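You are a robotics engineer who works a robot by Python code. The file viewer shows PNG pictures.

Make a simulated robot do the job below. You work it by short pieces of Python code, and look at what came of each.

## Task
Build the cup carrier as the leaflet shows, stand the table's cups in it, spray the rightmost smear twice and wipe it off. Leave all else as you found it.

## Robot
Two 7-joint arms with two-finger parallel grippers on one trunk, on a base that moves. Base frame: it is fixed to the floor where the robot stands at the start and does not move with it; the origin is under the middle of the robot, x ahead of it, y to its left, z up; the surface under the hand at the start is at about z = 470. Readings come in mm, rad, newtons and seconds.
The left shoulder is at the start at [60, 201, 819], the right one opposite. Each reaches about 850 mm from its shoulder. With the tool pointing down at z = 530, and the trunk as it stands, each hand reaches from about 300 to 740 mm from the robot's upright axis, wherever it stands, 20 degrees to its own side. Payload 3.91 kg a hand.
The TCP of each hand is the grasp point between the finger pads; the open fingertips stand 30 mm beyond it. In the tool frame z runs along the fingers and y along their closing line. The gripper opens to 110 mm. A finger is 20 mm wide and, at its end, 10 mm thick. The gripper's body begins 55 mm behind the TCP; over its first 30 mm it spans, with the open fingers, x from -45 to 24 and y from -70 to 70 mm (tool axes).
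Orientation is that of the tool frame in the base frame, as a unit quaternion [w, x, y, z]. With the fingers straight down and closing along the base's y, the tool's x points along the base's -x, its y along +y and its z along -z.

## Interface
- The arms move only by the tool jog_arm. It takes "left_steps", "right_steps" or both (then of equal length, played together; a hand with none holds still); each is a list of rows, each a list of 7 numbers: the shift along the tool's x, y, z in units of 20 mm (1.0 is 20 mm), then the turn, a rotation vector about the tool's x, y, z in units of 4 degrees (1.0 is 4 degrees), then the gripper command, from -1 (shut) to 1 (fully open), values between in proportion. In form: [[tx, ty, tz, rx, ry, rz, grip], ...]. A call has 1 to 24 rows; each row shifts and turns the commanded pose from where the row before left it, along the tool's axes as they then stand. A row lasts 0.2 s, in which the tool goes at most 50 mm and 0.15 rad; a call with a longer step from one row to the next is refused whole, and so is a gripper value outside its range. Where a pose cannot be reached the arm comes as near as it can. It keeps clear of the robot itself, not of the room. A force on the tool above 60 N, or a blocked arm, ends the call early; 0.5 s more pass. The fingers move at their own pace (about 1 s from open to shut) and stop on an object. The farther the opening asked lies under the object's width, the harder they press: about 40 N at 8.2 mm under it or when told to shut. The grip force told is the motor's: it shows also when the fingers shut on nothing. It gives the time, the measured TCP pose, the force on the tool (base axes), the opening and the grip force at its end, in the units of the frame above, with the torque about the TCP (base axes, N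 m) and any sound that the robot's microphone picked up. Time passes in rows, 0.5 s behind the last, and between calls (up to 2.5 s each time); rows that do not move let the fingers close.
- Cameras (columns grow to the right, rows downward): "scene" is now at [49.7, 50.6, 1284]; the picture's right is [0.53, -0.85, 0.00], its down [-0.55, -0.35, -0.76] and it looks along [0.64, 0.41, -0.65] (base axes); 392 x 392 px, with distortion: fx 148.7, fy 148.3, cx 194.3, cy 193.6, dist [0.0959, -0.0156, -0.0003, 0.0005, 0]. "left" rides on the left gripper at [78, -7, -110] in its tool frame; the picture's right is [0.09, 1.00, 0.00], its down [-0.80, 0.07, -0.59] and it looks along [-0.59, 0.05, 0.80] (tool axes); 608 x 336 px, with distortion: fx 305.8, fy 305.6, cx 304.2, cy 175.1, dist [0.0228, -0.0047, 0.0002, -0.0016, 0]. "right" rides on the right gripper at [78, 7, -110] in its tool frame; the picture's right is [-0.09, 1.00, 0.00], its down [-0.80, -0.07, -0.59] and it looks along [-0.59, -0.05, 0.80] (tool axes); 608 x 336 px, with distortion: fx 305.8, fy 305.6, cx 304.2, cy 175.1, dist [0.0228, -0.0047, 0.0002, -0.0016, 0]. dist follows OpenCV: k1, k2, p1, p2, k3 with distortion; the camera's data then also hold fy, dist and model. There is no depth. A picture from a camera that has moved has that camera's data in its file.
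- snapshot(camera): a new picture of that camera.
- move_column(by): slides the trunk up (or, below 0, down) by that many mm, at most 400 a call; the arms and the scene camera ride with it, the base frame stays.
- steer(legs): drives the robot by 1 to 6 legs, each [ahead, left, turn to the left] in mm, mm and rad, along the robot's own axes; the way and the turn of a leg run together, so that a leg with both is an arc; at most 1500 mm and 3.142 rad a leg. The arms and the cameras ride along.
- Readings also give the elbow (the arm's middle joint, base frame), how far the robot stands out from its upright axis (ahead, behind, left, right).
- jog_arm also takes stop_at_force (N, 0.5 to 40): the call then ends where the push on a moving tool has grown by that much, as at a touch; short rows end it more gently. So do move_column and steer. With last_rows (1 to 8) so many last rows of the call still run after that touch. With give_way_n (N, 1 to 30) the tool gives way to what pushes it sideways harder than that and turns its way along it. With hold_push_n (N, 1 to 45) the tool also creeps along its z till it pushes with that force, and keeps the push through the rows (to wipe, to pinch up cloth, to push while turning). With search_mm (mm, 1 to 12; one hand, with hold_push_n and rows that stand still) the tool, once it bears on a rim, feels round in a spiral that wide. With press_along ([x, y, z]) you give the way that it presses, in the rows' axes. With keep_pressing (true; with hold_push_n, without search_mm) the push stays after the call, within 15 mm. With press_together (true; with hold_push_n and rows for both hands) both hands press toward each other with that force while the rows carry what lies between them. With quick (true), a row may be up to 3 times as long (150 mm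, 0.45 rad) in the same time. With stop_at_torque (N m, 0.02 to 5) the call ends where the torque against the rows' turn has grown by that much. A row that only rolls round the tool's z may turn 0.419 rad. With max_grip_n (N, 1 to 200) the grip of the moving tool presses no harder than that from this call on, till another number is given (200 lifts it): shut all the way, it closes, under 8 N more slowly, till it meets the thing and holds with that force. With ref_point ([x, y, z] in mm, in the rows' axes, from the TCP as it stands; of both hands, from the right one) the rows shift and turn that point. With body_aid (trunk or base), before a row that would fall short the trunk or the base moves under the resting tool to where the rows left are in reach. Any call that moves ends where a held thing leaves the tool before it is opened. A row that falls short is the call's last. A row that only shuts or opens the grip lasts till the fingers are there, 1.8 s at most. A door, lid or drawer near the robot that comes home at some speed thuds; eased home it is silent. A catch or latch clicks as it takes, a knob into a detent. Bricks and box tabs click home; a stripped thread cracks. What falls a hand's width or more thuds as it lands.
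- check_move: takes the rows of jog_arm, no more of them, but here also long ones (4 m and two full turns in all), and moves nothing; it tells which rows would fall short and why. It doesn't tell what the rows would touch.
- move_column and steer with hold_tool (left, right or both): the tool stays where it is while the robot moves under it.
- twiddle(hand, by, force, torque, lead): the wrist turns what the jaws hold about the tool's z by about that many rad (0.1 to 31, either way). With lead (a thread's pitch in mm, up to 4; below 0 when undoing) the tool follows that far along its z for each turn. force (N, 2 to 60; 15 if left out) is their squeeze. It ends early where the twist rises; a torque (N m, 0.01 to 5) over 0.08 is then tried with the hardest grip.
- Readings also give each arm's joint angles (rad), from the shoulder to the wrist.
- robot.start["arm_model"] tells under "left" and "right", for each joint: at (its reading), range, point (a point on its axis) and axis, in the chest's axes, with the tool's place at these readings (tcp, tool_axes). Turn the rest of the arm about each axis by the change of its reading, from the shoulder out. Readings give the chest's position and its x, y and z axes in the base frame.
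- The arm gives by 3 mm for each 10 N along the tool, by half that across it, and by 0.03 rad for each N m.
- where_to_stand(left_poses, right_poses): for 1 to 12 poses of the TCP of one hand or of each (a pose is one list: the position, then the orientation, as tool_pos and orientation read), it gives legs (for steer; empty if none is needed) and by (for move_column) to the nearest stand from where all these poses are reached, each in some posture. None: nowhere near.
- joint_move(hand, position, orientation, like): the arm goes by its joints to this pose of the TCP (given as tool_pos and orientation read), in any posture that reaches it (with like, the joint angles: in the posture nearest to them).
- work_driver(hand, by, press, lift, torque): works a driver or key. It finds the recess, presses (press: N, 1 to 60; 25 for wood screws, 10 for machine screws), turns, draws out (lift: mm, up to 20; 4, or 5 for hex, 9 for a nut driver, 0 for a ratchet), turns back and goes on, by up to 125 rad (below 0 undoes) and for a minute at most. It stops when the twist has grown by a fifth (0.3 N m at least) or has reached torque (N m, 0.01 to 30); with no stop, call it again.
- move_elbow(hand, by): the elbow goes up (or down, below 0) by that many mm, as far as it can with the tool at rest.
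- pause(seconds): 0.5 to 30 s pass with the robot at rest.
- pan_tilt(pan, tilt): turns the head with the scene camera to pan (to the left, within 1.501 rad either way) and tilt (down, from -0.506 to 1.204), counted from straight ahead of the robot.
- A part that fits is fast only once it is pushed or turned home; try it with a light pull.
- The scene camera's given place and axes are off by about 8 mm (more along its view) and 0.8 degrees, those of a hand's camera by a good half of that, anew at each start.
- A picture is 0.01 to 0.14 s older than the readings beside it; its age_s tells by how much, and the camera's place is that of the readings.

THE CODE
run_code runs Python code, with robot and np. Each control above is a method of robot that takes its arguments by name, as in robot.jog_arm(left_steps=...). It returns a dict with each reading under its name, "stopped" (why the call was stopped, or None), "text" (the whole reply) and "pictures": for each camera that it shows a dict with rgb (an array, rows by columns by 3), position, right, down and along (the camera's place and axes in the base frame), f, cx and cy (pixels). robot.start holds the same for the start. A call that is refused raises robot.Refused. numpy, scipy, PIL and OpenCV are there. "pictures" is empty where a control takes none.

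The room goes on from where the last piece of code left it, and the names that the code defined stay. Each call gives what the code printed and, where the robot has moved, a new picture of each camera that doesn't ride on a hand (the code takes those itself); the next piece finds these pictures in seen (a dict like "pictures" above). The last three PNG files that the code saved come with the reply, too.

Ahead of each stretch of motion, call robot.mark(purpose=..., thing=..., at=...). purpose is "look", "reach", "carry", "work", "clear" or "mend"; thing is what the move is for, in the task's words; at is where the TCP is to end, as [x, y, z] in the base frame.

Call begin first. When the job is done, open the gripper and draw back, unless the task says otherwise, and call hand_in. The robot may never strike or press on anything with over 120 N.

Request:
begin()

```text
The code runs in /workdir/runs/start0.
time: 0.0
left_tool_pos: [149.6, 469.8, 971.4]
left_orientation: [-0.001, 0.0, 1.0, -0.001]
left_wrist_force: [-0.4, -0.5, 1.1]
left_torque: [0.01, -0.02, 0.01]
left_gripper_width: 110.1
left_grip_force: 0.0
left_joint angles: [0.918, -0.403, -0.024, 1.588, -0.213, 1.667, -0.993]
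left_elbow: [-20.9, 208.1, 1147.4]
right_tool_pos: [446.4, 6.4, 979.3]
right_orientation: [-0.001, 0.0, 1.0, 0.0]
right_wrist_force: [0.5, 0.4, 0.4]
right_torque: [0.0, -0.02, 0.02]
right_gripper_width: 110.0
right_grip_force: 0.0
right_joint angles: [-0.698, 0.592, -0.005, 1.002, -0.271, 1.768, 0.668]
right_elbow: [206.0, -181.8, 1124.2]
trunk travel left (down, up): [-263.0, 327.0]
robot x, y, heading: [3.8, 1.3, -0.0]
stands out: [498.0, 287.0, 540.0, 298.0]
chest position: [0.5, 0.5, 818.9]
chest axes: [[1.0, 0.0, -0.001], [0.0, 1.0, -0.0008], [0.001, 0.0008, 1.0]]
head pan, tilt: [0.564, 0.703]
at 0 s; pictures: scene
```

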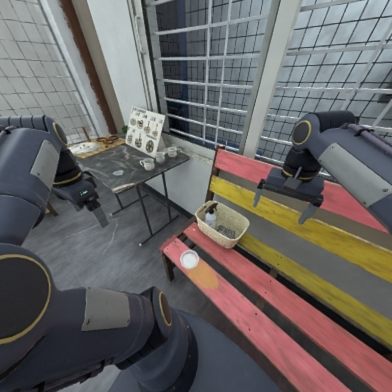

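```python
from PIL import Image
import cv2, json
print(robot.start.keys())
print({k:(v if k not in('pictures','text') else None) for k,v in robot.start.items()})
p=robot.start['pictures']['scene']
print({k:v for k,v in p.items() if k!='rgb'})
def save(p,name,scale=3,crop=None):
    im=p['rgb'] if isinstance(p,dict) else p
    if crop: im=im[crop[1]:crop[3],crop[0]:crop[2]]
    im=cv2.resize(np.ascontiguousarray(im),None,fx=scale,fy=scale,interpolation=cv2.INTER_CUBIC)
    Image.fromarray(im).save(name)
save(p,'a.png',3)
l=robot.snapshot(camera='left'); r=robot.snapshot(camera='right')
print(l.keys())
save(l['pictures']['left'],'l.png',2); save(r['pictures']['right'],'r.png',2)
```

```text
dict_keys(['stopped', 'text', 'time', 'left_tool_pos', 'left_orientation', 'left_wrist_force', 'left_torque', 'left_gripper_width', 'left_grip_force', 'left_joint angles', 'left_elbow', 'right_tool_pos', 'right_orientation', 'right_wrist_force', 'right_torque', 'right_gripper_width', 'right_grip_force', 'right_joint angles', 'right_elbow', 'trunk travel left (down, up)', 'robot x, y, heading', 'stands out', 'chest position', 'chest axes', 'head pan, tilt', 'pictures', 'arm_model'])
{'stopped': None, 'text': None, 'time': 0.0, 'left_tool_pos': [149.6, 469.8, 971.4], 'left_orientation': [-0.001, 0.0, 1.0, -0.001], 'left_wrist_force': [-0.4, -0.5, 1.1], 'left_torque': [0.01, -0.02, 0.01], 'left_gripper_width': 110.1, 'left_grip_force': 0.0, 'left_joint angles': [0.918, -0.403, -0.024, 1.588, -0.213, 1.667, -0.993], 'left_elbow': [-20.9, 208.1, 1147.4], 'right_tool_pos': [446.4, 6.4, 979.3], 'right_orientation': [-0.001, 0.0, 1.0, 0.0], 'right_wrist_force': [0.5, 0.4, 0.4], 'right_torque': [0.0, -0.02, 0.02], 'right_gripper_width': 110.0, 'right_grip_force': 0.0, 'right_joint angles': [-0.698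, 0.592, -0.005, 1.002, -0.271, 1.768, 0.668], 'right_elbow': [206.0, -181.8, 1124.2], 'trunk travel left (down, up)': [-263.0, 327.0], 'robot x, y, heading': [3.8, 1.3, -0.0], 'stands out': [498.0, 287.0, 540.0, 298.0], 'chest position': [0.5, 0.5, 818.9], 'chest axes': [[1.0, 0.0, -0.001], [0.0, 1.0, -0.0008], [0.001, 0.0008, 1.0]], 'head pan, tilt': [0.564, 0.703], 'pictures': None, 'arm_model': {'left': {'at': [0.91822, -0.40335, -0.02409, 1.58842, -0.21363, 1.66696, -0.99327], 'range': [[-2.25147, 2.25147], [-1.46608, 2.05949], [-2.56563, 2.56563], [0.03491, 2.6529], [-2.86234, 2.86234], [-2.00713, 2.00713], [-3.00197, 3.00197]], 'point': [[59.4, 145.7, -150.8], [59.2, 200.7, 0.4], [34.9, 202.9, 98.9], [-21.7, 208.1, 328.5], [32.6, 291.3, 338.3], [147.8, 468.2, 358.9], [147.9, 468.3, 288.9]], 'axis': [[-0.0009, 0.3421, 0.9397], [-0.7943, 0.5706, -0.2086], [0.2393, -0.0216, -0.9707], [-0.8075, 0.5508, -0.2114], [-0.5433, -0.8339, -0.0973], [-0.8378, 0.5459, -0.0003], [-0.0009, -0.0008, 1.0]], 'slides': [False, False, False, False, False, False, False], 'tcp': [148.0, 468.4, 153.9], 'tool_axes': [[-1.0, -0.0001, -0.0009], [-0.0001, 1.0, 0.0009], [0.0009, 0.0008, -1.0]]}, 'right': {'at': [-0.69778, 0.59167, -0.00593, 1.00182, -0.26983, 1.76854, 0.66898], 'range': [[-2.25147, 2.25147], [-1.46608, 2.05949], [-2.56563, 2.56563], [0.03491, 2.6529], [-2.86234, 2.86234], [-2.00713, 2.00713], [-3.00197, 3.00197]], 'point': [[59.4, -146.8, -151.0], [59.2, -202.1, 0.1], [102.5, -196.9, 91.7], [203.4, -184.7, 305.3], [280.2, -124.1, 325.2], [443.3, 4.8, 367.4], [443.5, 4.9, 297.4]], 'axis': [[0.0009, 0.3437, -0.9391], [-0.6428, 0.7196, 0.2627], [0.4265, 0.0513, 0.903], [-0.6389, 0.7237, 0.2607], [0.7691, 0.6074, 0.1988], [-0.6197, 0.7849, -0.0006], [0.0022, 0.001, -1.0]], 'slides':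 [False, False, False, False, False, False, False], 'tcp': [443.8, 5.0, 162.4], 'tool_axes': [[-1.0, 0.0007, -0.0022], [0.0007, 1.0, 0.001], [0.0022, 0.001, -1.0]]}}}
{'position': array([  49.7,   50.6, 1284. ]), 'right': array([ 5.344e-01, -8.452e-01,  2.000e-04]), 'down': array([-0.5478, -0.3465, -0.7615]), 'along': array([ 0.6437,  0.4069, -0.6482]), 'f': 148.7, 'cx': 194.3, 'cy': 193.6, 'fy': 148.3, 'dist': array([ 0.0959, -0.0156, -0.0003,  0.0005,  0.    ]), 'model': 'radial', 'age_s': 0.03}
dict_keys(['stopped', 'text', 'taken', 'pictures'])
at 0 s; pictures: a.png, l.png, r.png
```

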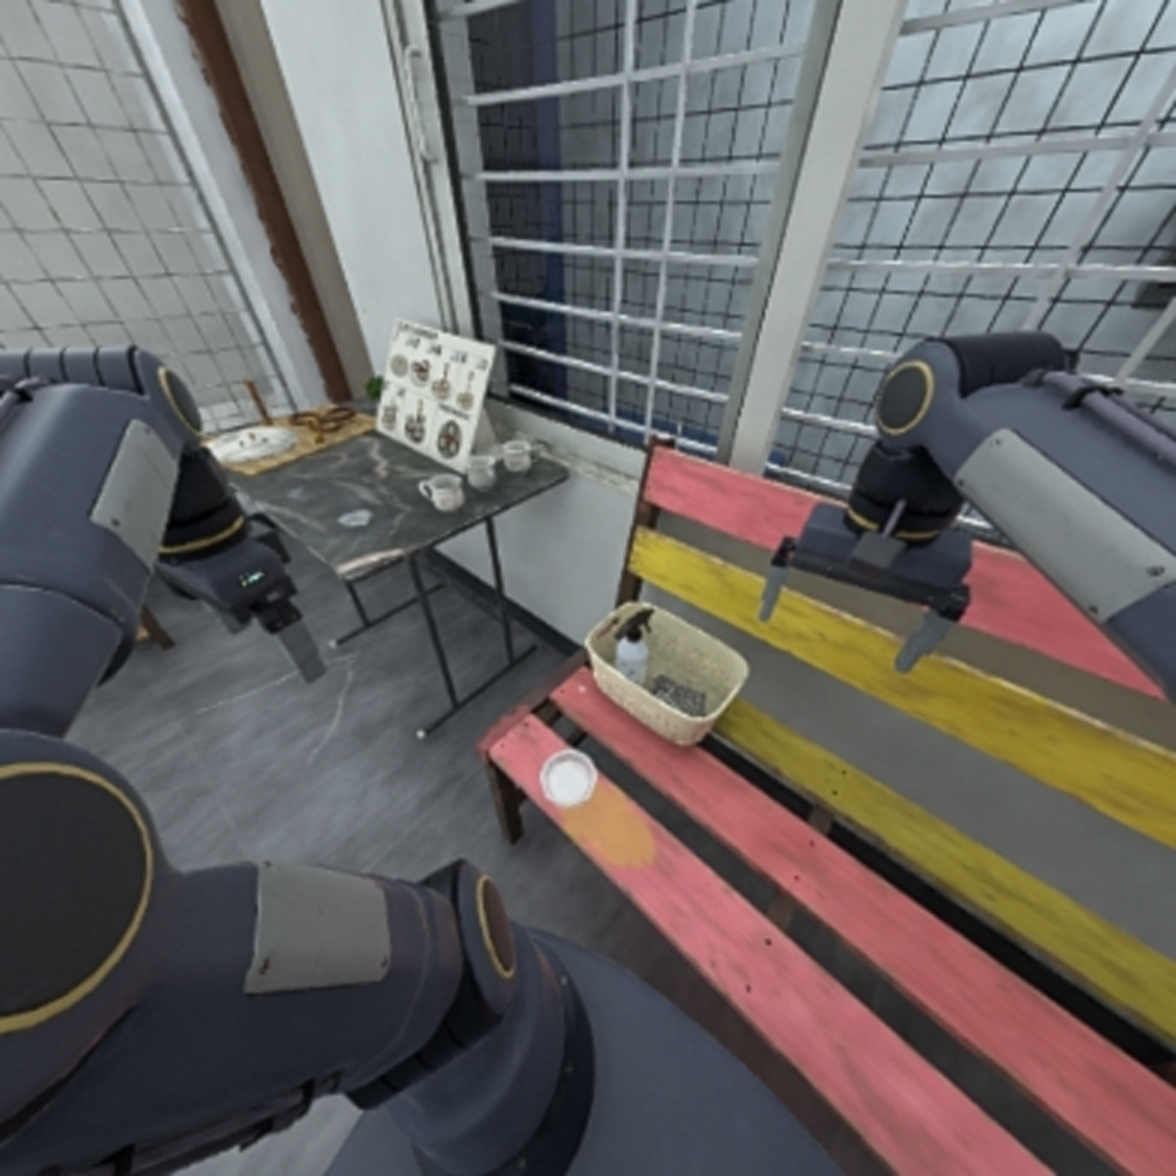

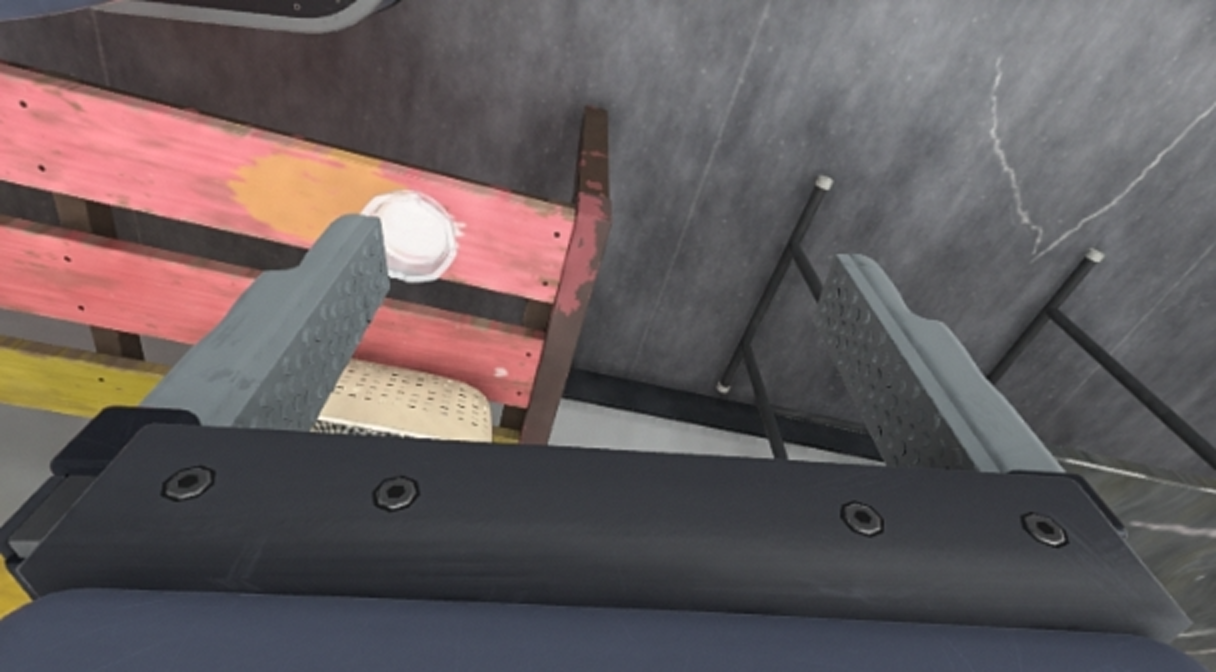

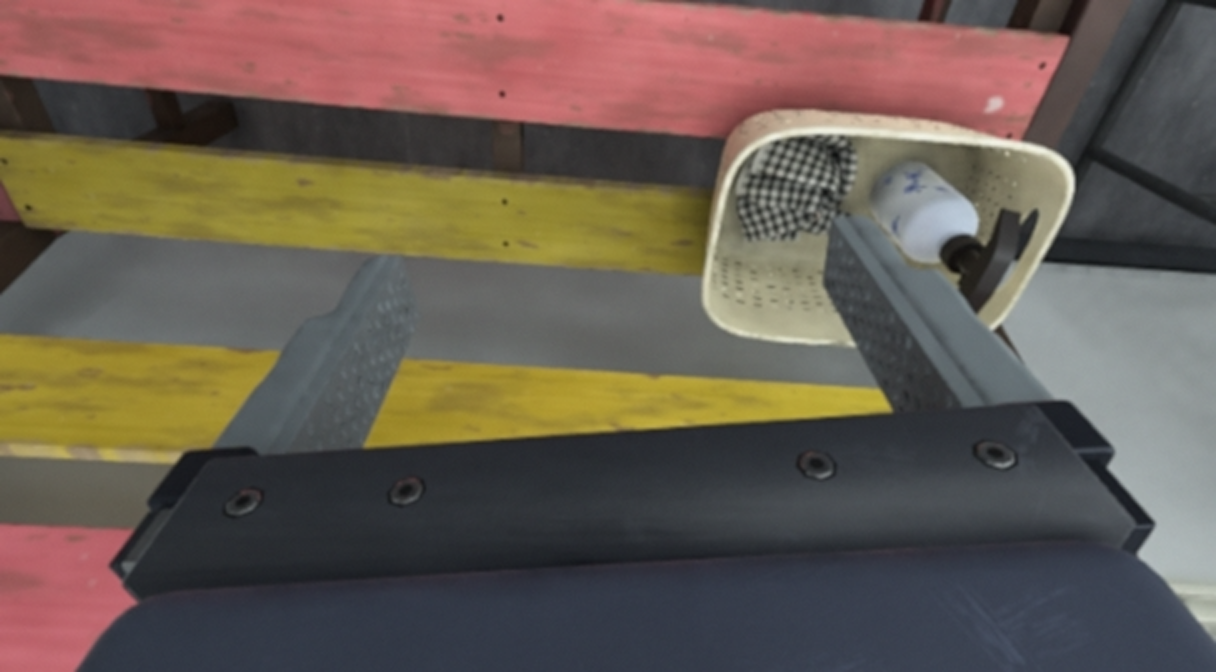

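```python
save(p,'a.png',8,(60,95,200,205))
save(p,'b.png',7,(145,180,290,310))
```

```text
at 0 s; pictures: a.png, b.png
```

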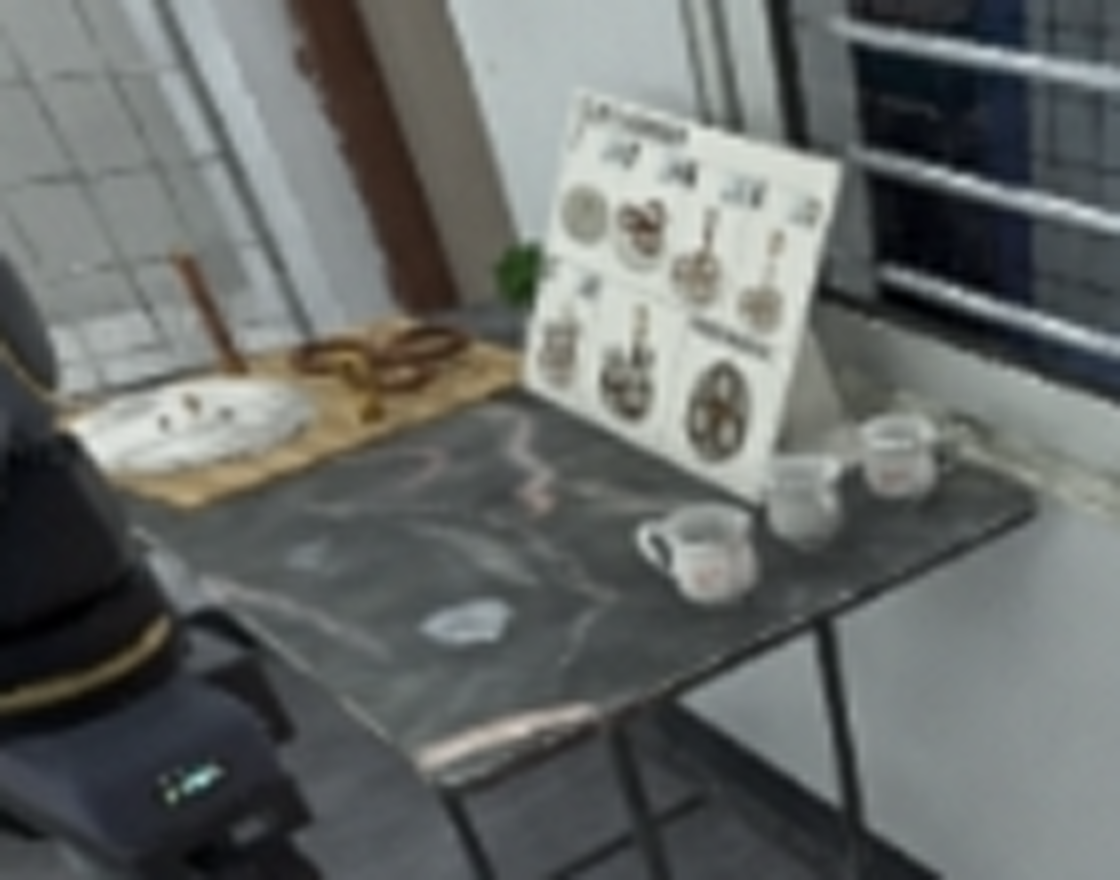

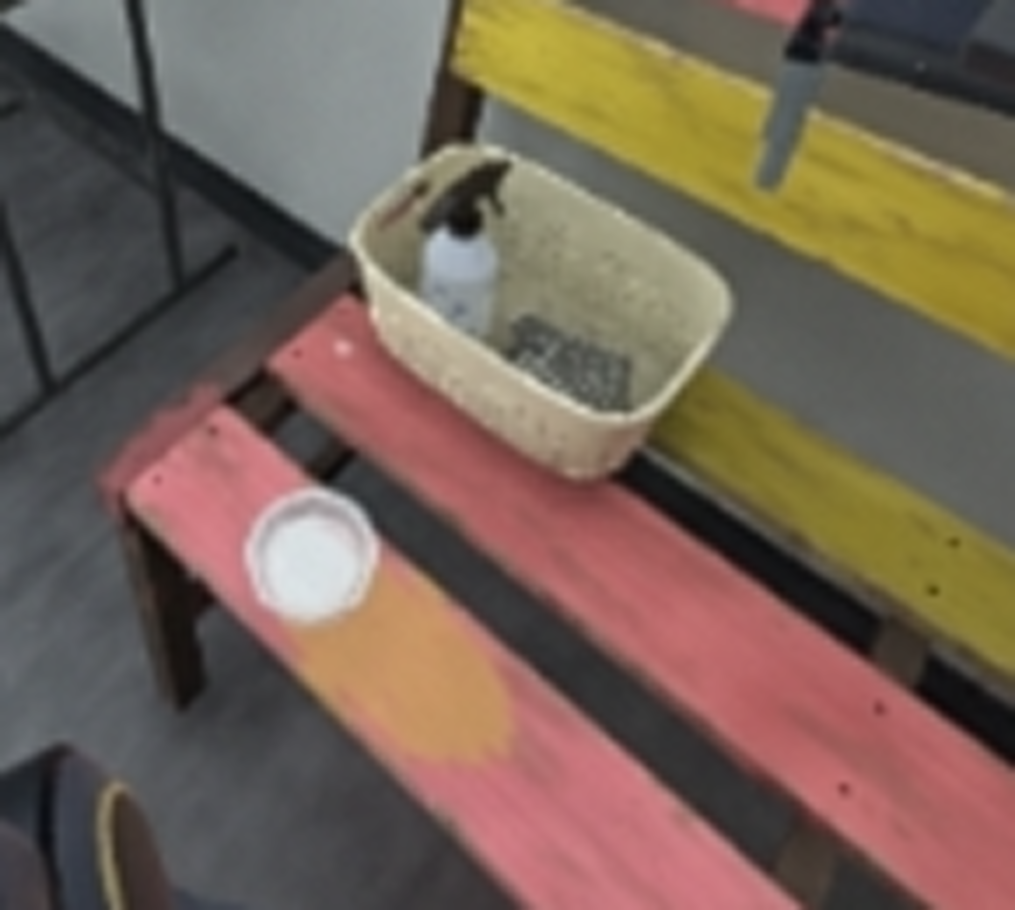

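```python
from scipy.spatial.transform import Rotation as Rot
def Kof(p): return np.array([[p['f'],0,p['cx']],[0,p.get('fy',p['f']),p['cy']],[0,0,1.]])
def Rof(p): return np.array([p['right'],p['down'],p['along']],float)
def ray(p,u,v):
    x=cv2.undistortPointsIter(np.array([[[u,v]]],float),Kof(p),np.array(p['dist'],float),None,None,(cv2.TERM_CRITERIA_COUNT|cv2.TERM_CRITERIA_EPS,100,1e-10))[0,0]
    d=Rof(p).T@np.array([x[0],x[1],1.]); return np.array(p['position'],float),d/np.linalg.norm(d)
def onz(p,u,v,z):
    o,d=ray(p,u,v); return o+d*(z-o[2])/d[2]
def proj(p,P):
    P=np.atleast_2d(np.array(P,float)); c=(P-np.array(p['position']))@Rof(p).T
    uv,_=cv2.projectPoints(c,np.zeros(3),np.zeros(3),Kof(p),np.array(p['dist'],float)); return uv[:,0]
def tri(*obs):
    A=np.zeros((3,3));b=np.zeros(3);rs=[]
    for p,u,v in obs:
        o,d=ray(p,u,v);M=np.eye(3)-np.outer(d,d);A+=M;b+=M@o;rs.append((o,M))
    P=np.linalg.solve(A,b); return P,[round(float(np.linalg.norm(M@(P-o))),1) for o,M in rs]
np.set_printoptions(precision=1,suppress=True,linewidth=160)
S0=p;L0=l['pictures']['left'];R0=r['pictures']['right']
print('foot near right',tri((S0,421/3,734/3),(L0,824/2,182/2)))
print('foot far right',tri((S0,535/3,647/3),(L0,724/2,387/2)))
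print('foot near left',tri((S0,333/3,643/3),(L0,1096/2,256/2)))
print('bench corner',tri((S0,487/3,750/3),(L0,575/2,208/2)))
print('white',tri((S0,569/3,777/3),(L0,411/2,236/2)))
print('whitespot',tri((S0,582/3,689/3),(L0,501/2,372/2),(R0,994/2,103/2)))
for z in (650,700,750,800):
    print(z,[onz(S0,60+u/8,95+v/8,z) for u,v in [(435,785),(1035,505),(465,620),(305,555),(525,388),(760,500),(190,425)]])
print([onz(S0,u/3,v/3,470) for u,v in [(487,750),(880,1176),(700,985)]])
```

```text
foot near right (array([435.9, 882.2,  15.3]), [8.9, 8.9])
foot far right (array([879.7, 779.8,  58.9]), [15.3, 15.3])
foot near left (array([ 512. , 1394. ,   63.6]), [11.9, 11.9])
bench corner (array([336.9, 450.9, 466.1]), [1.6, 1.6])
white (array([370.6, 281.2, 489.8]), [4.2, 4.2])
whitespot (array([559.6, 370.5, 470. ]), [9.5, 5.5, 4.1])
650 [array([407.9, 886.2, 650. ]), array([1076.4,  752.6,  650. ]), array([ 578.3, 1076.3,  650. ]), array([ 571.3, 1308.8,  650. ]), array([ 979. , 1484.8,  650. ]), array([ 916.5, 1020. ,  650. ]), array([ 682.2, 1696.7,  650. ])]
700 [array([379.7, 820.3, 700. ]), array([995.4, 697.3, 700. ]), array([536.6, 995.4, 700. ]), array([ 530.1, 1209.6,  700. ]), array([ 905.7, 1371.7,  700. ]), array([848.2, 943.6, 700. ]), array([ 632.3, 1566.9,  700. ])]
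750 [array([351.4, 754.4, 750. ]), array([914.5, 641.9, 750. ]), array([495. , 914.5, 750. ]), array([ 489. , 1110.4,  750. ]), array([ 832.4, 1258.6,  750. ]), array([779.8, 867.1, 750. ]), array([ 582.4, 1437.1,  750. ])]
800 [array([323.2, 688.5, 800. ]), array([833.5, 586.5, 800. ]), array([453.3, 833.6, 800. ]), array([ 447.9, 1011.2,  800. ]), array([ 759.1, 1145.5,  800. ]), array([711.4, 790.7, 800. ]), array([ 532.5, 1307.3,  800. ])]
[array([333.8, 448.4, 470. ]), array([ 210.1, -215.1,  470. ]), array([242.9,  -9.9, 470. ])]
at 0 s; pictures: none, as the robot has not moved
```

```python
robot.mark(purpose="look",thing="table and the way to it",at=[149.6,469.8,971.4])
res=robot.pan_tilt(pan=1.45,tilt=0.7)
print(res['text'])
S1=robot.snapshot(camera='scene')['pictures']['scene']
save(S1,'a.png',3)
```

```text
time: 1.6
left_tool_pos: [149.7, 470.0, 971.6]
left_orientation: [-0.001, 0.0, 1.0, -0.001]
left_wrist_force: [-0.4, 0.1, 0.7]
left_torque: [0.01, -0.01, 0.03]
left_gripper_width: 110.1
left_grip_force: 0.1
left_joint angles: [0.918, -0.401, -0.024, 1.587, -0.215, 1.669, -0.993]
left_elbow: [-19.7, 208.2, 1145.1]
right_tool_pos: [446.5, 6.6, 979.7]
right_orientation: [-0.001, 0.0, 1.0, -0.001]
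right_wrist_force: [-0.6, -0.5, 0.4]
right_torque: [0.02, -0.03, -0.01]
right_gripper_width: 110.0
right_grip_force: 0.1
right_joint angles: [-0.698, 0.593, -0.005, 0.998, -0.271, 1.772, 0.668]
right_elbow: [203.7, -183.9, 1120.7]
trunk travel left (down, up): [-263.0, 327.0]
robot x, y, heading: [3.8, 1.3, -0.0]
stands out: [498.0, 287.0, 540.0, 298.0]
chest position: [0.5, 0.5, 818.9]
chest axes: [[1.0, 0.0, -0.001], [0.0, 1.0, -0.0008], [0.001, 0.0008, 1.0]]
head pan, tilt: [1.449, 0.7]
at 2 s; pictures: scene, a.png
```

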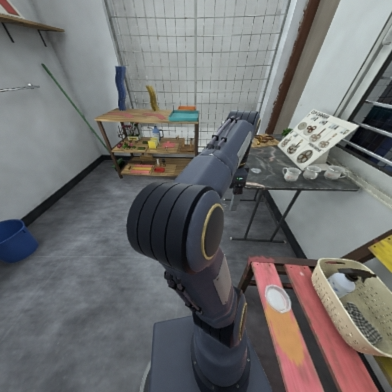

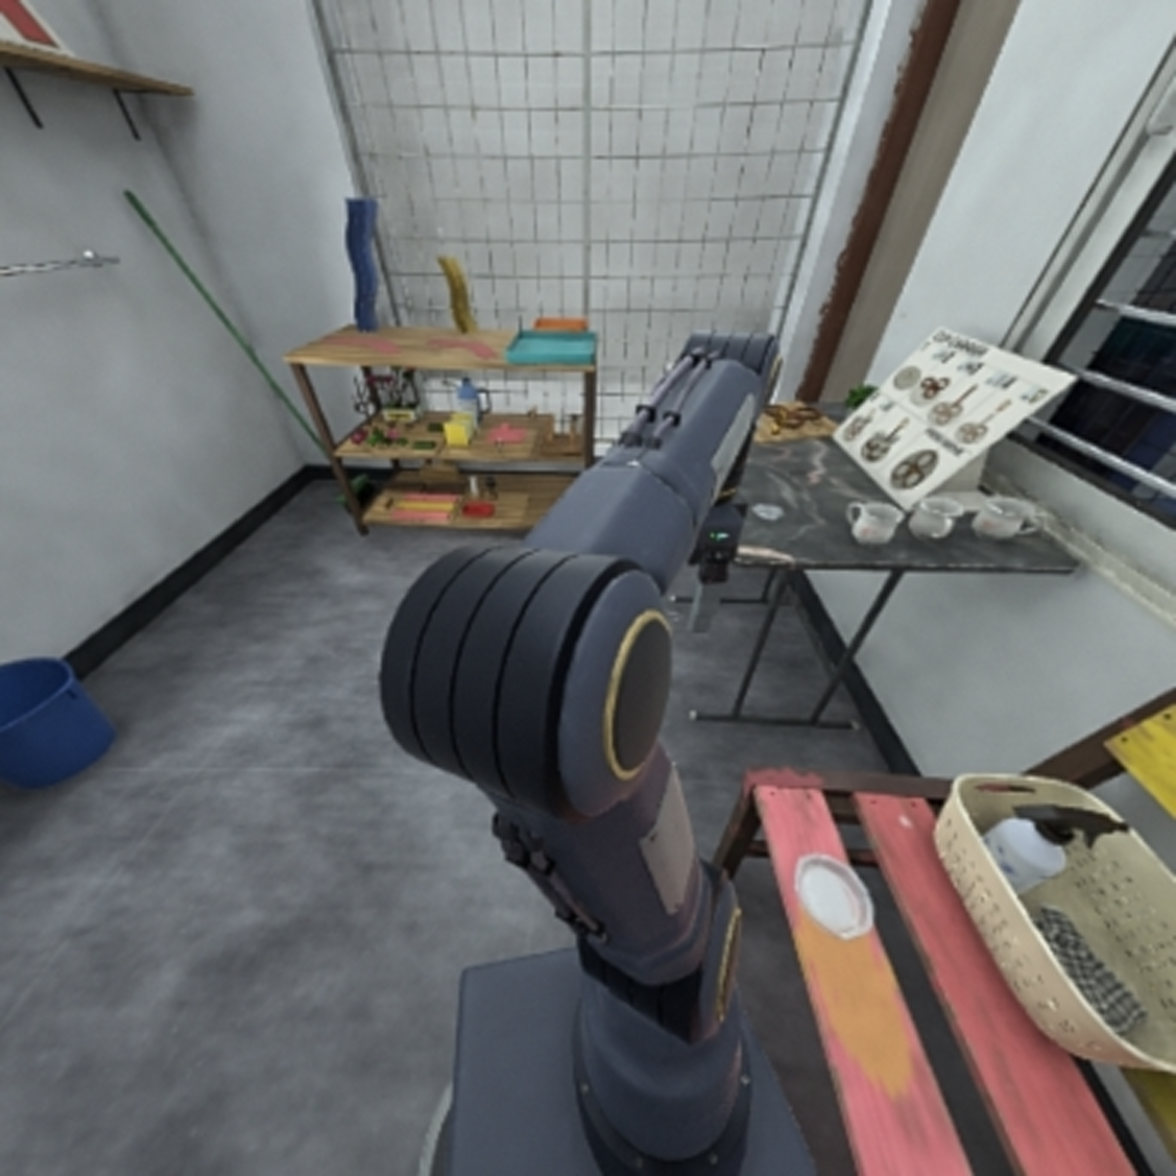

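```python
print(S1['position'])
for z in (650,680,700,720,750):
    print(z,'L0 edge',onz(L0,1060/2,458/2,z),onz(L0,1214/2,492/2,z),'S0 edge',onz(S0,60+425/8,95+775/8,z),onz(S0,60+130/8,95+530/8,z), 'S1',onz(S1,1076/3,568/3,z),onz(S1,736/3,563/3,z))
print('shelf',onz(S1,362/3,533/3,0),onz(S1,540/3,530/3,80),onz(S1,309/3,475/3,0),onz(S1,80/3,680/3,0),'bucket',onz(S1,100/3,760/3,0))
print('feet',onz(S1,693/3,717/3,10),onz(S1,855/3,726/3,10),onz(S1,672/3,600/3,10))
print('feet',onz(L0,824/2,182/2,10),onz(L0,724/2,387/2,10),onz(L0,1096/2,256/2,10))
```

```text
[ -17.5   93.3 1284.4]
650 L0 edge [481.4 952.1 650. ] [ 514.6 1134.5  650. ] S0 edge [411.7 903.8 650. ] [ 506.9 1493.5  650. ] S1 [1103.6  753.5  650. ] [428.1 858.9 650. ]
680 L0 edge [453.  918.2 680. ] [ 483.9 1088.   680. ] S0 edge [394.6 863.4 680. ] [ 485.3 1425.2  680. ] S1 [1050.6  722.2  680. ] [407.1 822.7 680. ]
700 L0 edge [434.  895.6 700. ] [ 463.4 1056.9  700. ] S0 edge [383.2 836.5 700. ] [ 470.9 1379.7  700. ] S1 [1015.2  701.4  700. ] [393.  798.5 700. ]
720 L0 edge [415.1 873.  720. ] [ 442.9 1025.9  720. ] S0 edge [371.8 809.6 720. ] [ 456.5 1334.2  720. ] S1 [979.9 680.6 720. ] [379.  774.4 720. ]
750 L0 edge [386.7 839.1 750. ] [412.2 979.3 750. ] S0 edge [354.6 769.2 750. ] [ 434.8 1265.9  750. ] S1 [926.9 649.4 750. ] [357.9 738.2 750. ]
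shelf [-882.8 2105.6    0. ] [  -4.5 1912.7   80. ] [-1325.9  2767.7     0. ] [-1546.8  1300.      0. ] bucket [-1299.3   982.1     0. ]
feet [433.4 872.3  10. ] [917.3 792.8  10. ] [ 520.5 1421.3   10. ]
feet [447.  887.3  10. ] [937.5 803.9  10. ] [ 547.7 1454.1   10. ]
at 2 s; pictures: none, as the robot has not moved
```

```python
ST={}
def upd(res,show=True):
    ST.update({k:v for k,v in res.items() if k not in('pictures',)})
    if show:
        print('stopped:',res['stopped'])
        for h in('left','right'):
            print(' ',h,res[h+'_tool_pos'],res[h+'_orientation'],'F',res[h+'_wrist_force'],'T',res[h+'_torque'],'w',res[h+'_gripper_width'],res[h+'_grip_force'])
        print('  base',res['robot x, y, heading'],'chest',res['chest position'],'t',res['time'])
        known=('time','left_','right_','trunk travel','robot x','stands out','chest ','head pan')
        for ln in res['text'].splitlines():
            if not ln.startswith(known): print('  >',ln)
    return res
upd(res,False)
def leg_to(x,y,th,frm=None):
    x0,y0,t0=frm if frm is not None else ST['robot x, y, heading']
    d=np.array([x-x0,y-y0]);c,s=np.cos(t0),np.sin(t0);d=np.array([c*d[0]+s*d[1],-s*d[0]+c*d[1]]);a=th-t0
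    if abs(a)<1e-4: return [float(d[0]),float(d[1]),0.]
    V=np.array([[np.sin(a),-(1-np.cos(a))],[1-np.cos(a),np.sin(a)]])/a
    v=np.linalg.solve(V,d);return [float(v[0]),float(v[1]),float(a)]
def snap(c): return robot.snapshot(camera=c)['pictures'][c]
lg=leg_to(135,1250,-0.16);print(lg)
robot.mark(purpose="reach",thing="cup carrier parts on the table",at=[355,1690,971])
upd(robot.steer(legs=[lg]))
robot.mark(purpose="look",thing="leaflet, carrier parts and cups",at=ST['left_tool_pos'])
upd(robot.pan_tilt(pan=0.1,tilt=0.85))
S2=snap('scene');L2=snap('left');R2=snap('right')
save(S2,'a.png',3);save(L2,'l.png',2);save(R2,'r.png',2)
```

```text
[31.02398717267431, 1256.5309693789525, -0.16]
stopped: None
  left [362.4, 1694.1, 971.3] [-0.001, 0.084, 0.996, -0.001] F [0.4, -0.2, 0.5] T [0.01, 0.02, 0.01] w 110.1 0.0
  right [577.9, 1190.3, 980.2] [0.0, 0.084, 0.996, -0.001] F [0.3, -0.6, -0.3] T [0.02, -0.01, 0.02] w 110.0 0.0
  base [137.7, 1253.4, -0.166] chest [138.1, 1257.5, 819.2] t 8.0
stopped: None
  left [362.4, 1694.4, 971.1] [-0.001, 0.084, 0.996, -0.001] F [-0.2, 0.7, 0.1] T [0.0, -0.01, 0.01] w 110.1 0.1
  right [577.9, 1190.7, 980.2] [0.0, 0.084, 0.996, -0.001] F [-1.0, -0.5, 0.2] T [0.01, -0.01, -0.01] w 110.0 0.0
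  base [137.6, 1253.3, -0.166] chest [138.1, 1257.5, 819.2] t 9.9
at 10 s; pictures: scene, a.png, l.png, r.png
```

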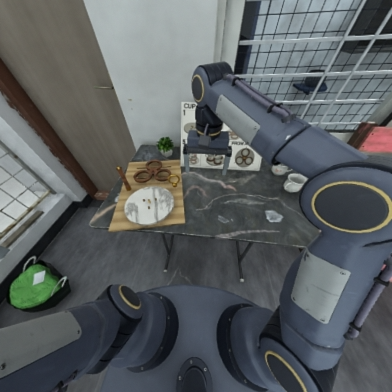

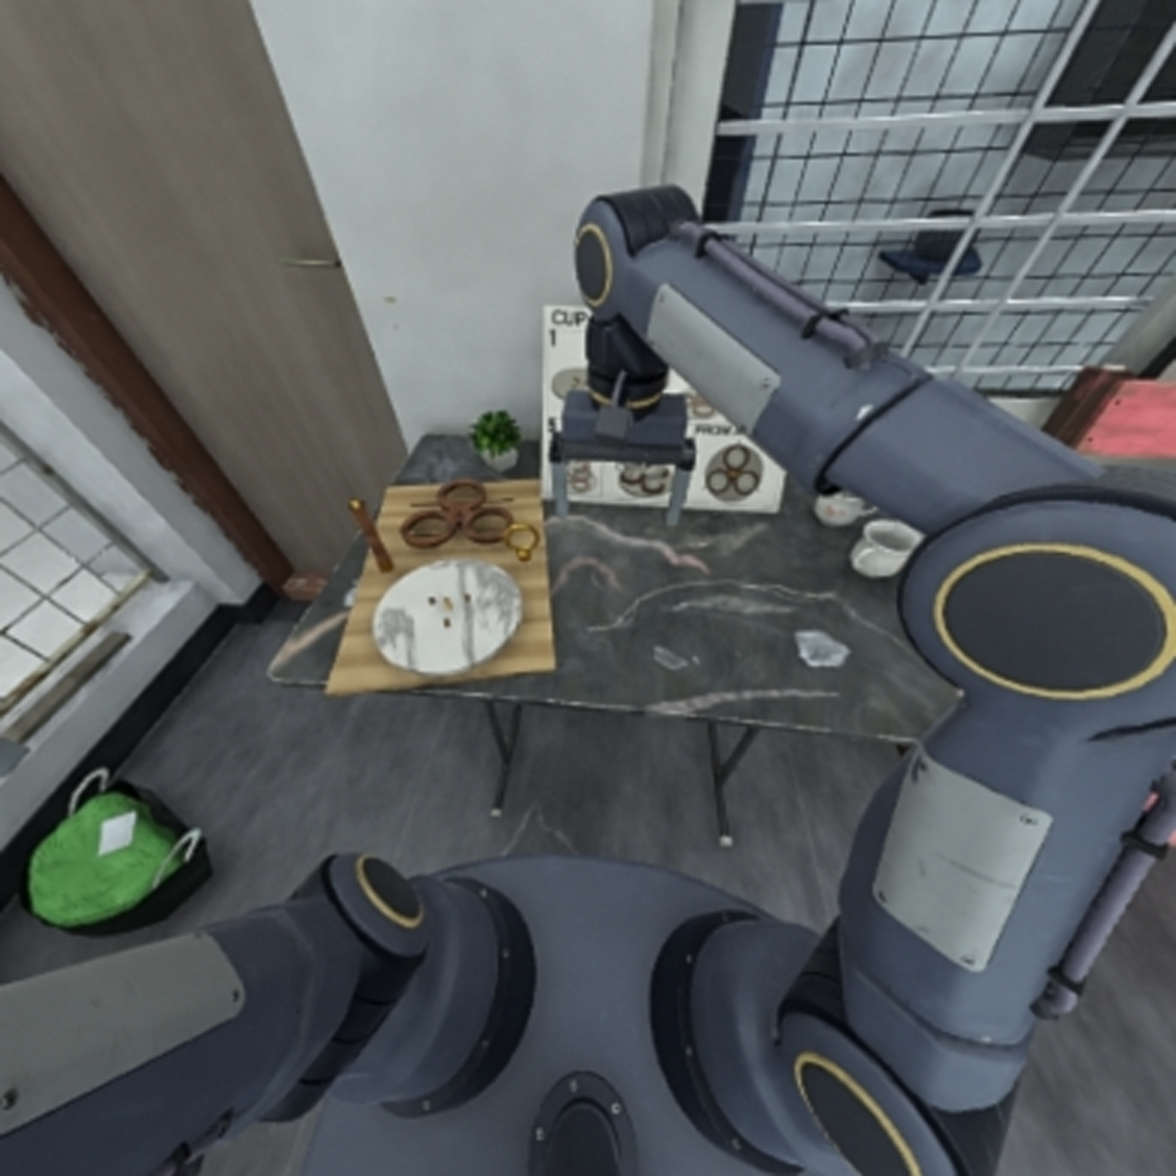

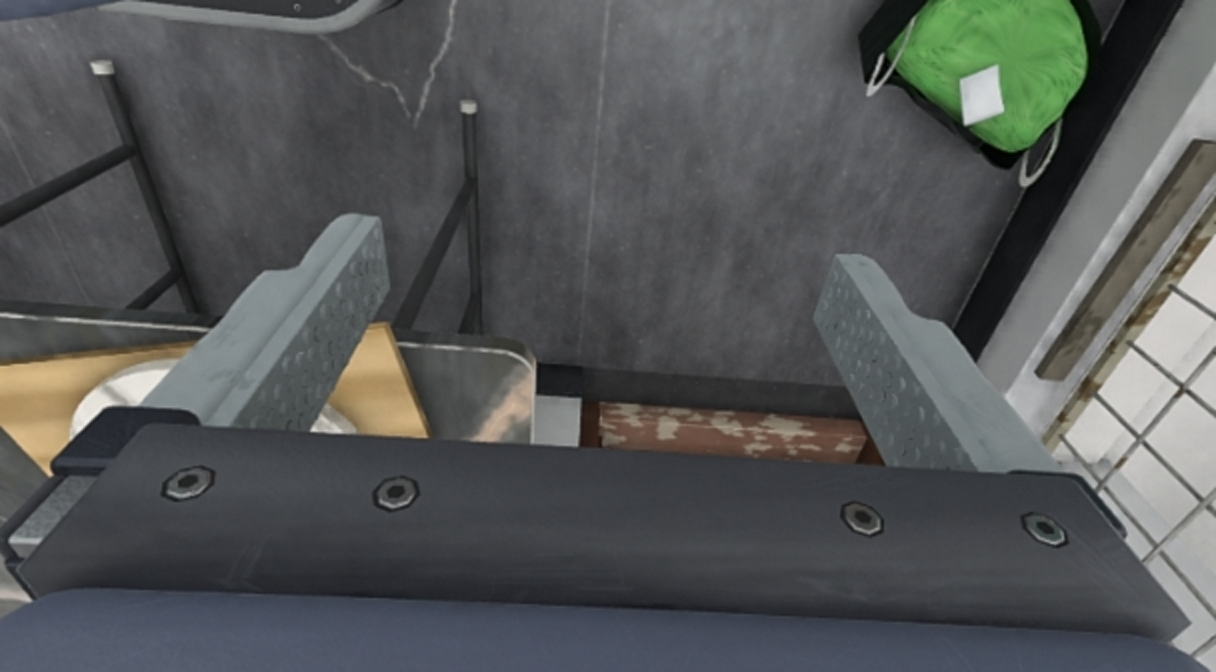

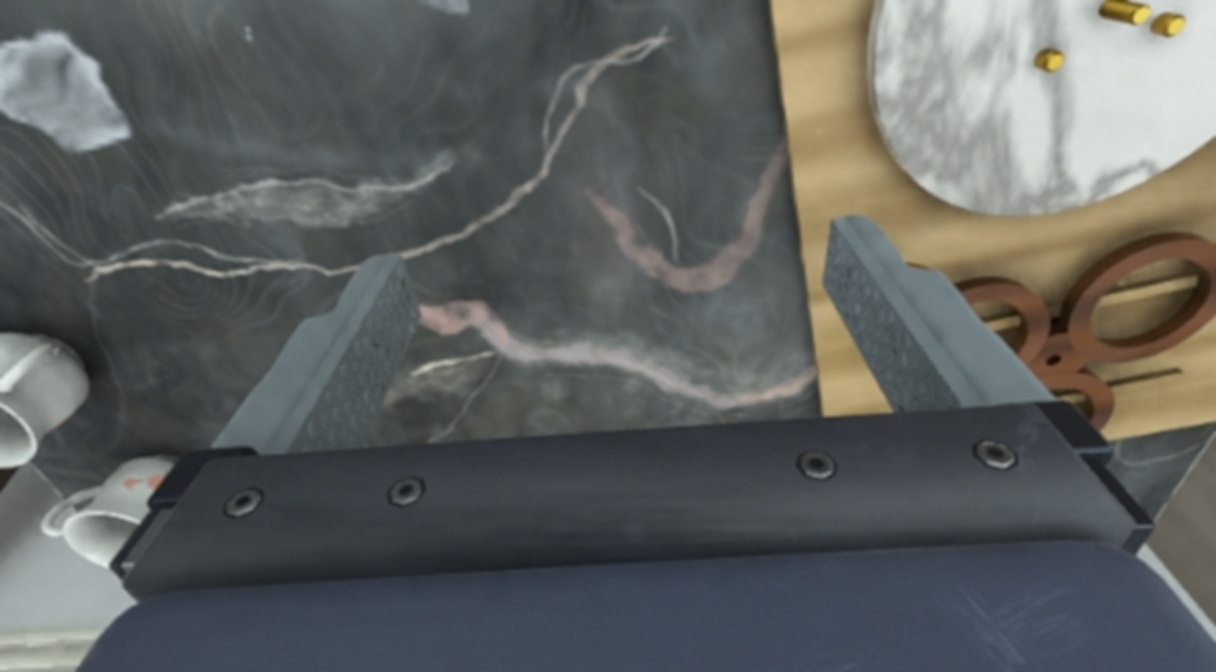

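```python
save(S2,'a.png',10,(100,145,200,240))
save(S2,'b.png',7,(170,95,320,250))
print('smear',tri((S2,821/3,648/3),(R2,62/2,92/2),(S0,60+467/8,95+620/8),(S1,766/3,511/3)))
print('smear',tri((S2,821/3,648/3),(R2,62/2,92/2)))
print('vein end',tri((S2,589/3,630/3),(R2,667/2,38/2)))
print('board corner',tri((S2,327/3,695/3),(L2,388/2,322/2)))
print('pin',tri((S2,467/3,597/3),(R2,1049/2,60/2)))
print('leaflet',onz(S2,543/3,497/3,730),onz(S2,778/3,511/3,730))
print('leaflet TL',tri((S2,545/3,307/3),(S0,60+577/8,95+88/8),(S1,937/3,328/3)))
print('leaflet BL',tri((S2,543/3,497/3),(S0,60+525/8,95+385/8),(S1,832/3,435/3)))
```

```text
smear (array([503.7, 916.4, 749.1]), [4.8, 8.7, 6.1, 7.2])
smear (array([511. , 912. , 748.1]), [1.6, 1.6])
vein end (array([ 567.1, 1222.6,  735.3]), [0.4, 0.4])
board corner (array([ 481.5, 1548.5,  761.7]), [4.2, 4.2])
pin (array([ 618.4, 1398.1,  764.7]), [1.5, 1.5])
leaflet [ 887.6 1286.5  730. ] [814.  856.5 730. ]
leaflet TL (array([ 997.1, 1262.5, 1007.4]), [4.3, 3.5, 4.7])
leaflet BL (array([ 853.7, 1285.9,  746.6]), [7.7, 6.1, 2.3])
at 10 s; pictures: a.png, b.png
```

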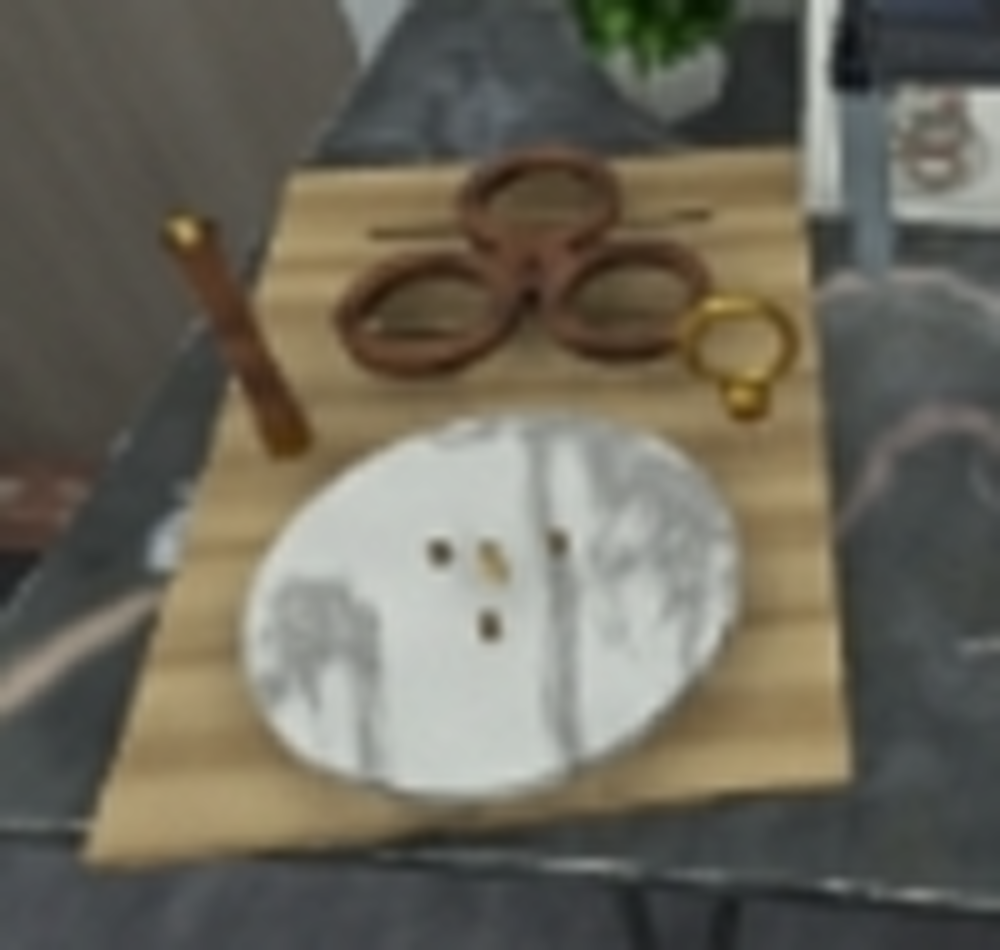

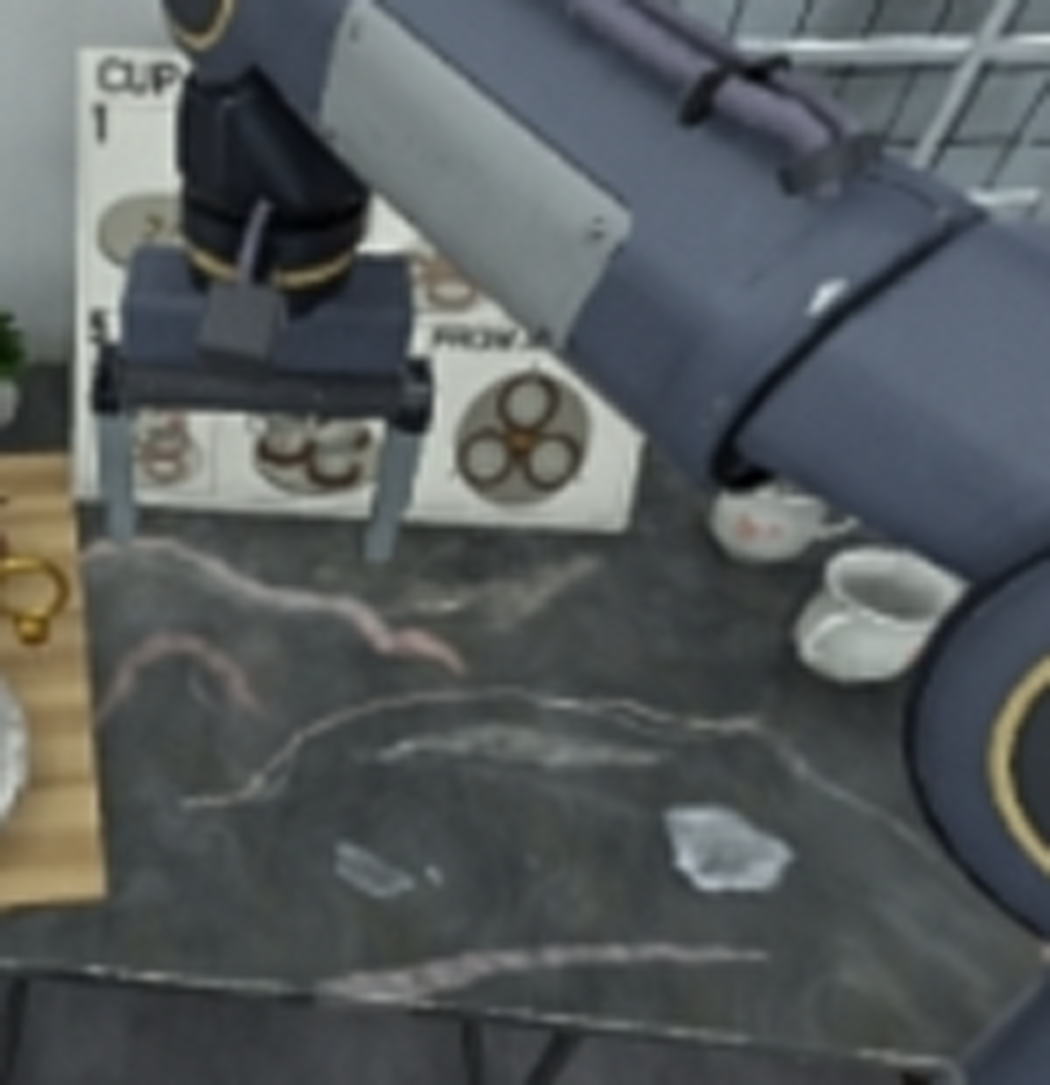

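```python
from scipy.spatial.transform import Slerp
def q2R(q): return Rot.from_quat([q[1],q[2],q[3],q[0]]).as_matrix()
def R2q(R):
    q=Rot.from_matrix(R).as_quat(); return [float(q[3]),float(q[0]),float(q[1]),float(q[2])]
def Rz(a): return Rot.from_rotvec([0,0,a]).as_matrix()
def Rx(a): return Rot.from_rotvec([a,0,0]).as_matrix()
def Ry(a): return Rot.from_rotvec([0,a,0]).as_matrix()
D0=np.diag([-1.,1,-1])
def Rt(yaw,pitch=0,roll=0): return Rz(yaw)@Ry(-pitch)@D0@Rz(roll)
def pose(h): return np.array(ST[h+'_tool_pos'],float),q2R(ST[h+'_orientation'])
GR={'left':1.0,'right':1.0}
def g_of(w): return float(np.clip(w/55.-1,-1,1))
def sample_path(p0,R0_,g0,wps,v=42.,w=0.13,blend=30.,ease=True,n=None):
    P=[np.array(p0,float)];Rs=[R0_];G=[g0]
    for wp in wps:
        P.append(np.array(wp[0],float));Rs.append(wp[1] if wp[1] is not None else Rs[-1]);G.append(wp[2] if len(wp)>2 and wp[2] is not None else G[-1])
    seg=[max(np.linalg.norm(P[i+1]-P[i])/v,np.linalg.norm(Rot.from_matrix(Rs[i].T@Rs[i+1]).as_rotvec())/w,1e-3) for i in range(len(P)-1)]
    s=np.concatenate([[0],np.cumsum(seg)]);T=s[-1];P=np.array(P)
    sl=Slerp(s,Rot.from_matrix(np.array(Rs)))
    def pos(t):
        for i in range(1,len(P)-1):
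            b=min(blend/v,seg[i-1]/2,seg[i]/2)
            if b>1e-6 and abs(t-s[i])<b:
                a=P[i]+(P[i-1]-P[i])*b/seg[i-1];c=P[i]+(P[i+1]-P[i])*b/seg[i];u=(t-s[i]+b)/(2*b)
                return (1-u)**2*a+2*u*(1-u)*P[i]+u*u*c
        return np.array([np.interp(t,s,P[:,k]) for k in range(3)])
    if n is None: n=int(np.ceil(T+(1.0 if ease else 0)-1e-6))
    n=max(n,1)
    wt=np.ones(n)
    if ease and n>=2: wt[0]=wt[-1]=0.5
    ts=np.cumsum(wt)/wt.sum()*T;ts=np.minimum(ts,T)
    return [(pos(t),sl(t).as_matrix(),float(np.interp(t,s,G))) for t in ts]
def to_rows(p,R,samples):
    rows=[]
    for q,Q,g in samples:
        d=R.T@(q-p)/20.;rv=np.degrees(Rot.from_matrix(R.T@Q).as_rotvec())/4.
        rows.append([float(x) for x in d]+[float(x) for x in rv]+[float(np.clip(g,-1,1))]);p,R=q,Q
    return rows
def rows_for(h,wps,**k):
    p,R=pose(h);return to_rows(p,R,sample_path(p,R,GR[h],wps,**k))
def chk(h,wps,**k):
    rows=rows_for(h,wps,**k)
    if len(rows)>24:
        k=dict(k);k['n']=24;rows=rows_for(h,wps,**k)
    r_=robot.check_move(**{h+'_steps':rows});print(len(rows),r_['text']);return r_
def go(h,wps,v=42.,w=0.13,blend=30.,ease=True,show=True,**kw):
    rows=rows_for(h,wps,v=v,w=w,blend=blend,ease=ease)
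    for i in range(0,len(rows),24):
        res=robot.jog_arm(**{h+'_steps':rows[i:i+24]},**kw);upd(res,False)
        GR[h]=rows[i:i+24][-1][6]
        if res['stopped']:break
    return upd(res,show)
def go2(wl,wr,v=42.,w=0.13,blend=30.,show=True,**kw):
    n=max(len(rows_for('left',wl,v=v,w=w,blend=blend)),len(rows_for('right',wr,v=v,w=w,blend=blend)))
    a=rows_for('left',wl,v=v,w=w,blend=blend,n=n);b=rows_for('right',wr,v=v,w=w,blend=blend,n=n)
    for i in range(0,n,24):
        res=robot.jog_arm(left_steps=a[i:i+24],right_steps=b[i:i+24],**kw);upd(res,False)
        GR['left']=a[i:i+24][-1][6];GR['right']=b[i:i+24][-1][6]
        if res['stopped']:break
    return upd(res,show)
H=-0.166
Rl=Rt(H,np.radians(41))
cam=np.array([560,1118,1045.]);tcp=cam-Rl@np.array([78,7,-110.]);print(tcp)
chk('right',[(tcp,Rl)])
```

```text
[ 688.1 1089.4 1013.2]
7 every row is in reach
at 10 s; pictures: scene
```

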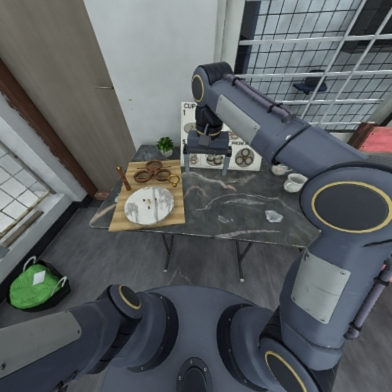

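```python
robot.mark(purpose="look",thing="leaflet",at=list(map(float,tcp)))
go('right',[(tcp,Rl)])
R3=snap('right');S3=snap('scene')
def saveu(p,name,scale=2,crop=None):
    im=p['rgb']
    if crop: im=im[crop[1]:crop[3],crop[0]:crop[2]]
    save(im[::-1,::-1],name,scale)
saveu(R3,'r.png',3.2,(80,0,530,240));save(S3,'a.png',3)
```

```text
stopped: None
  left [362.3, 1694.2, 971.2] [-0.001, 0.084, 0.996, -0.001] F [-0.4, -0.3, 0.1] T [-0.03, -0.02, -0.05] w 110.1 0.0
  right [686.2, 1087.1, 1012.3] [0.348, 0.078, 0.934, -0.029] F [-0.4, -0.7, 0.7] T [-0.03, -0.02, 0.0] w 110.0 0.1
  base [137.6, 1253.3, -0.166] chest [138.0, 1257.3, 819.2] t 12.1
  > right joints allow a turn about the tool's z of: [3.316, -3.665]
at 12 s; pictures: scene, r.png, a.png
```

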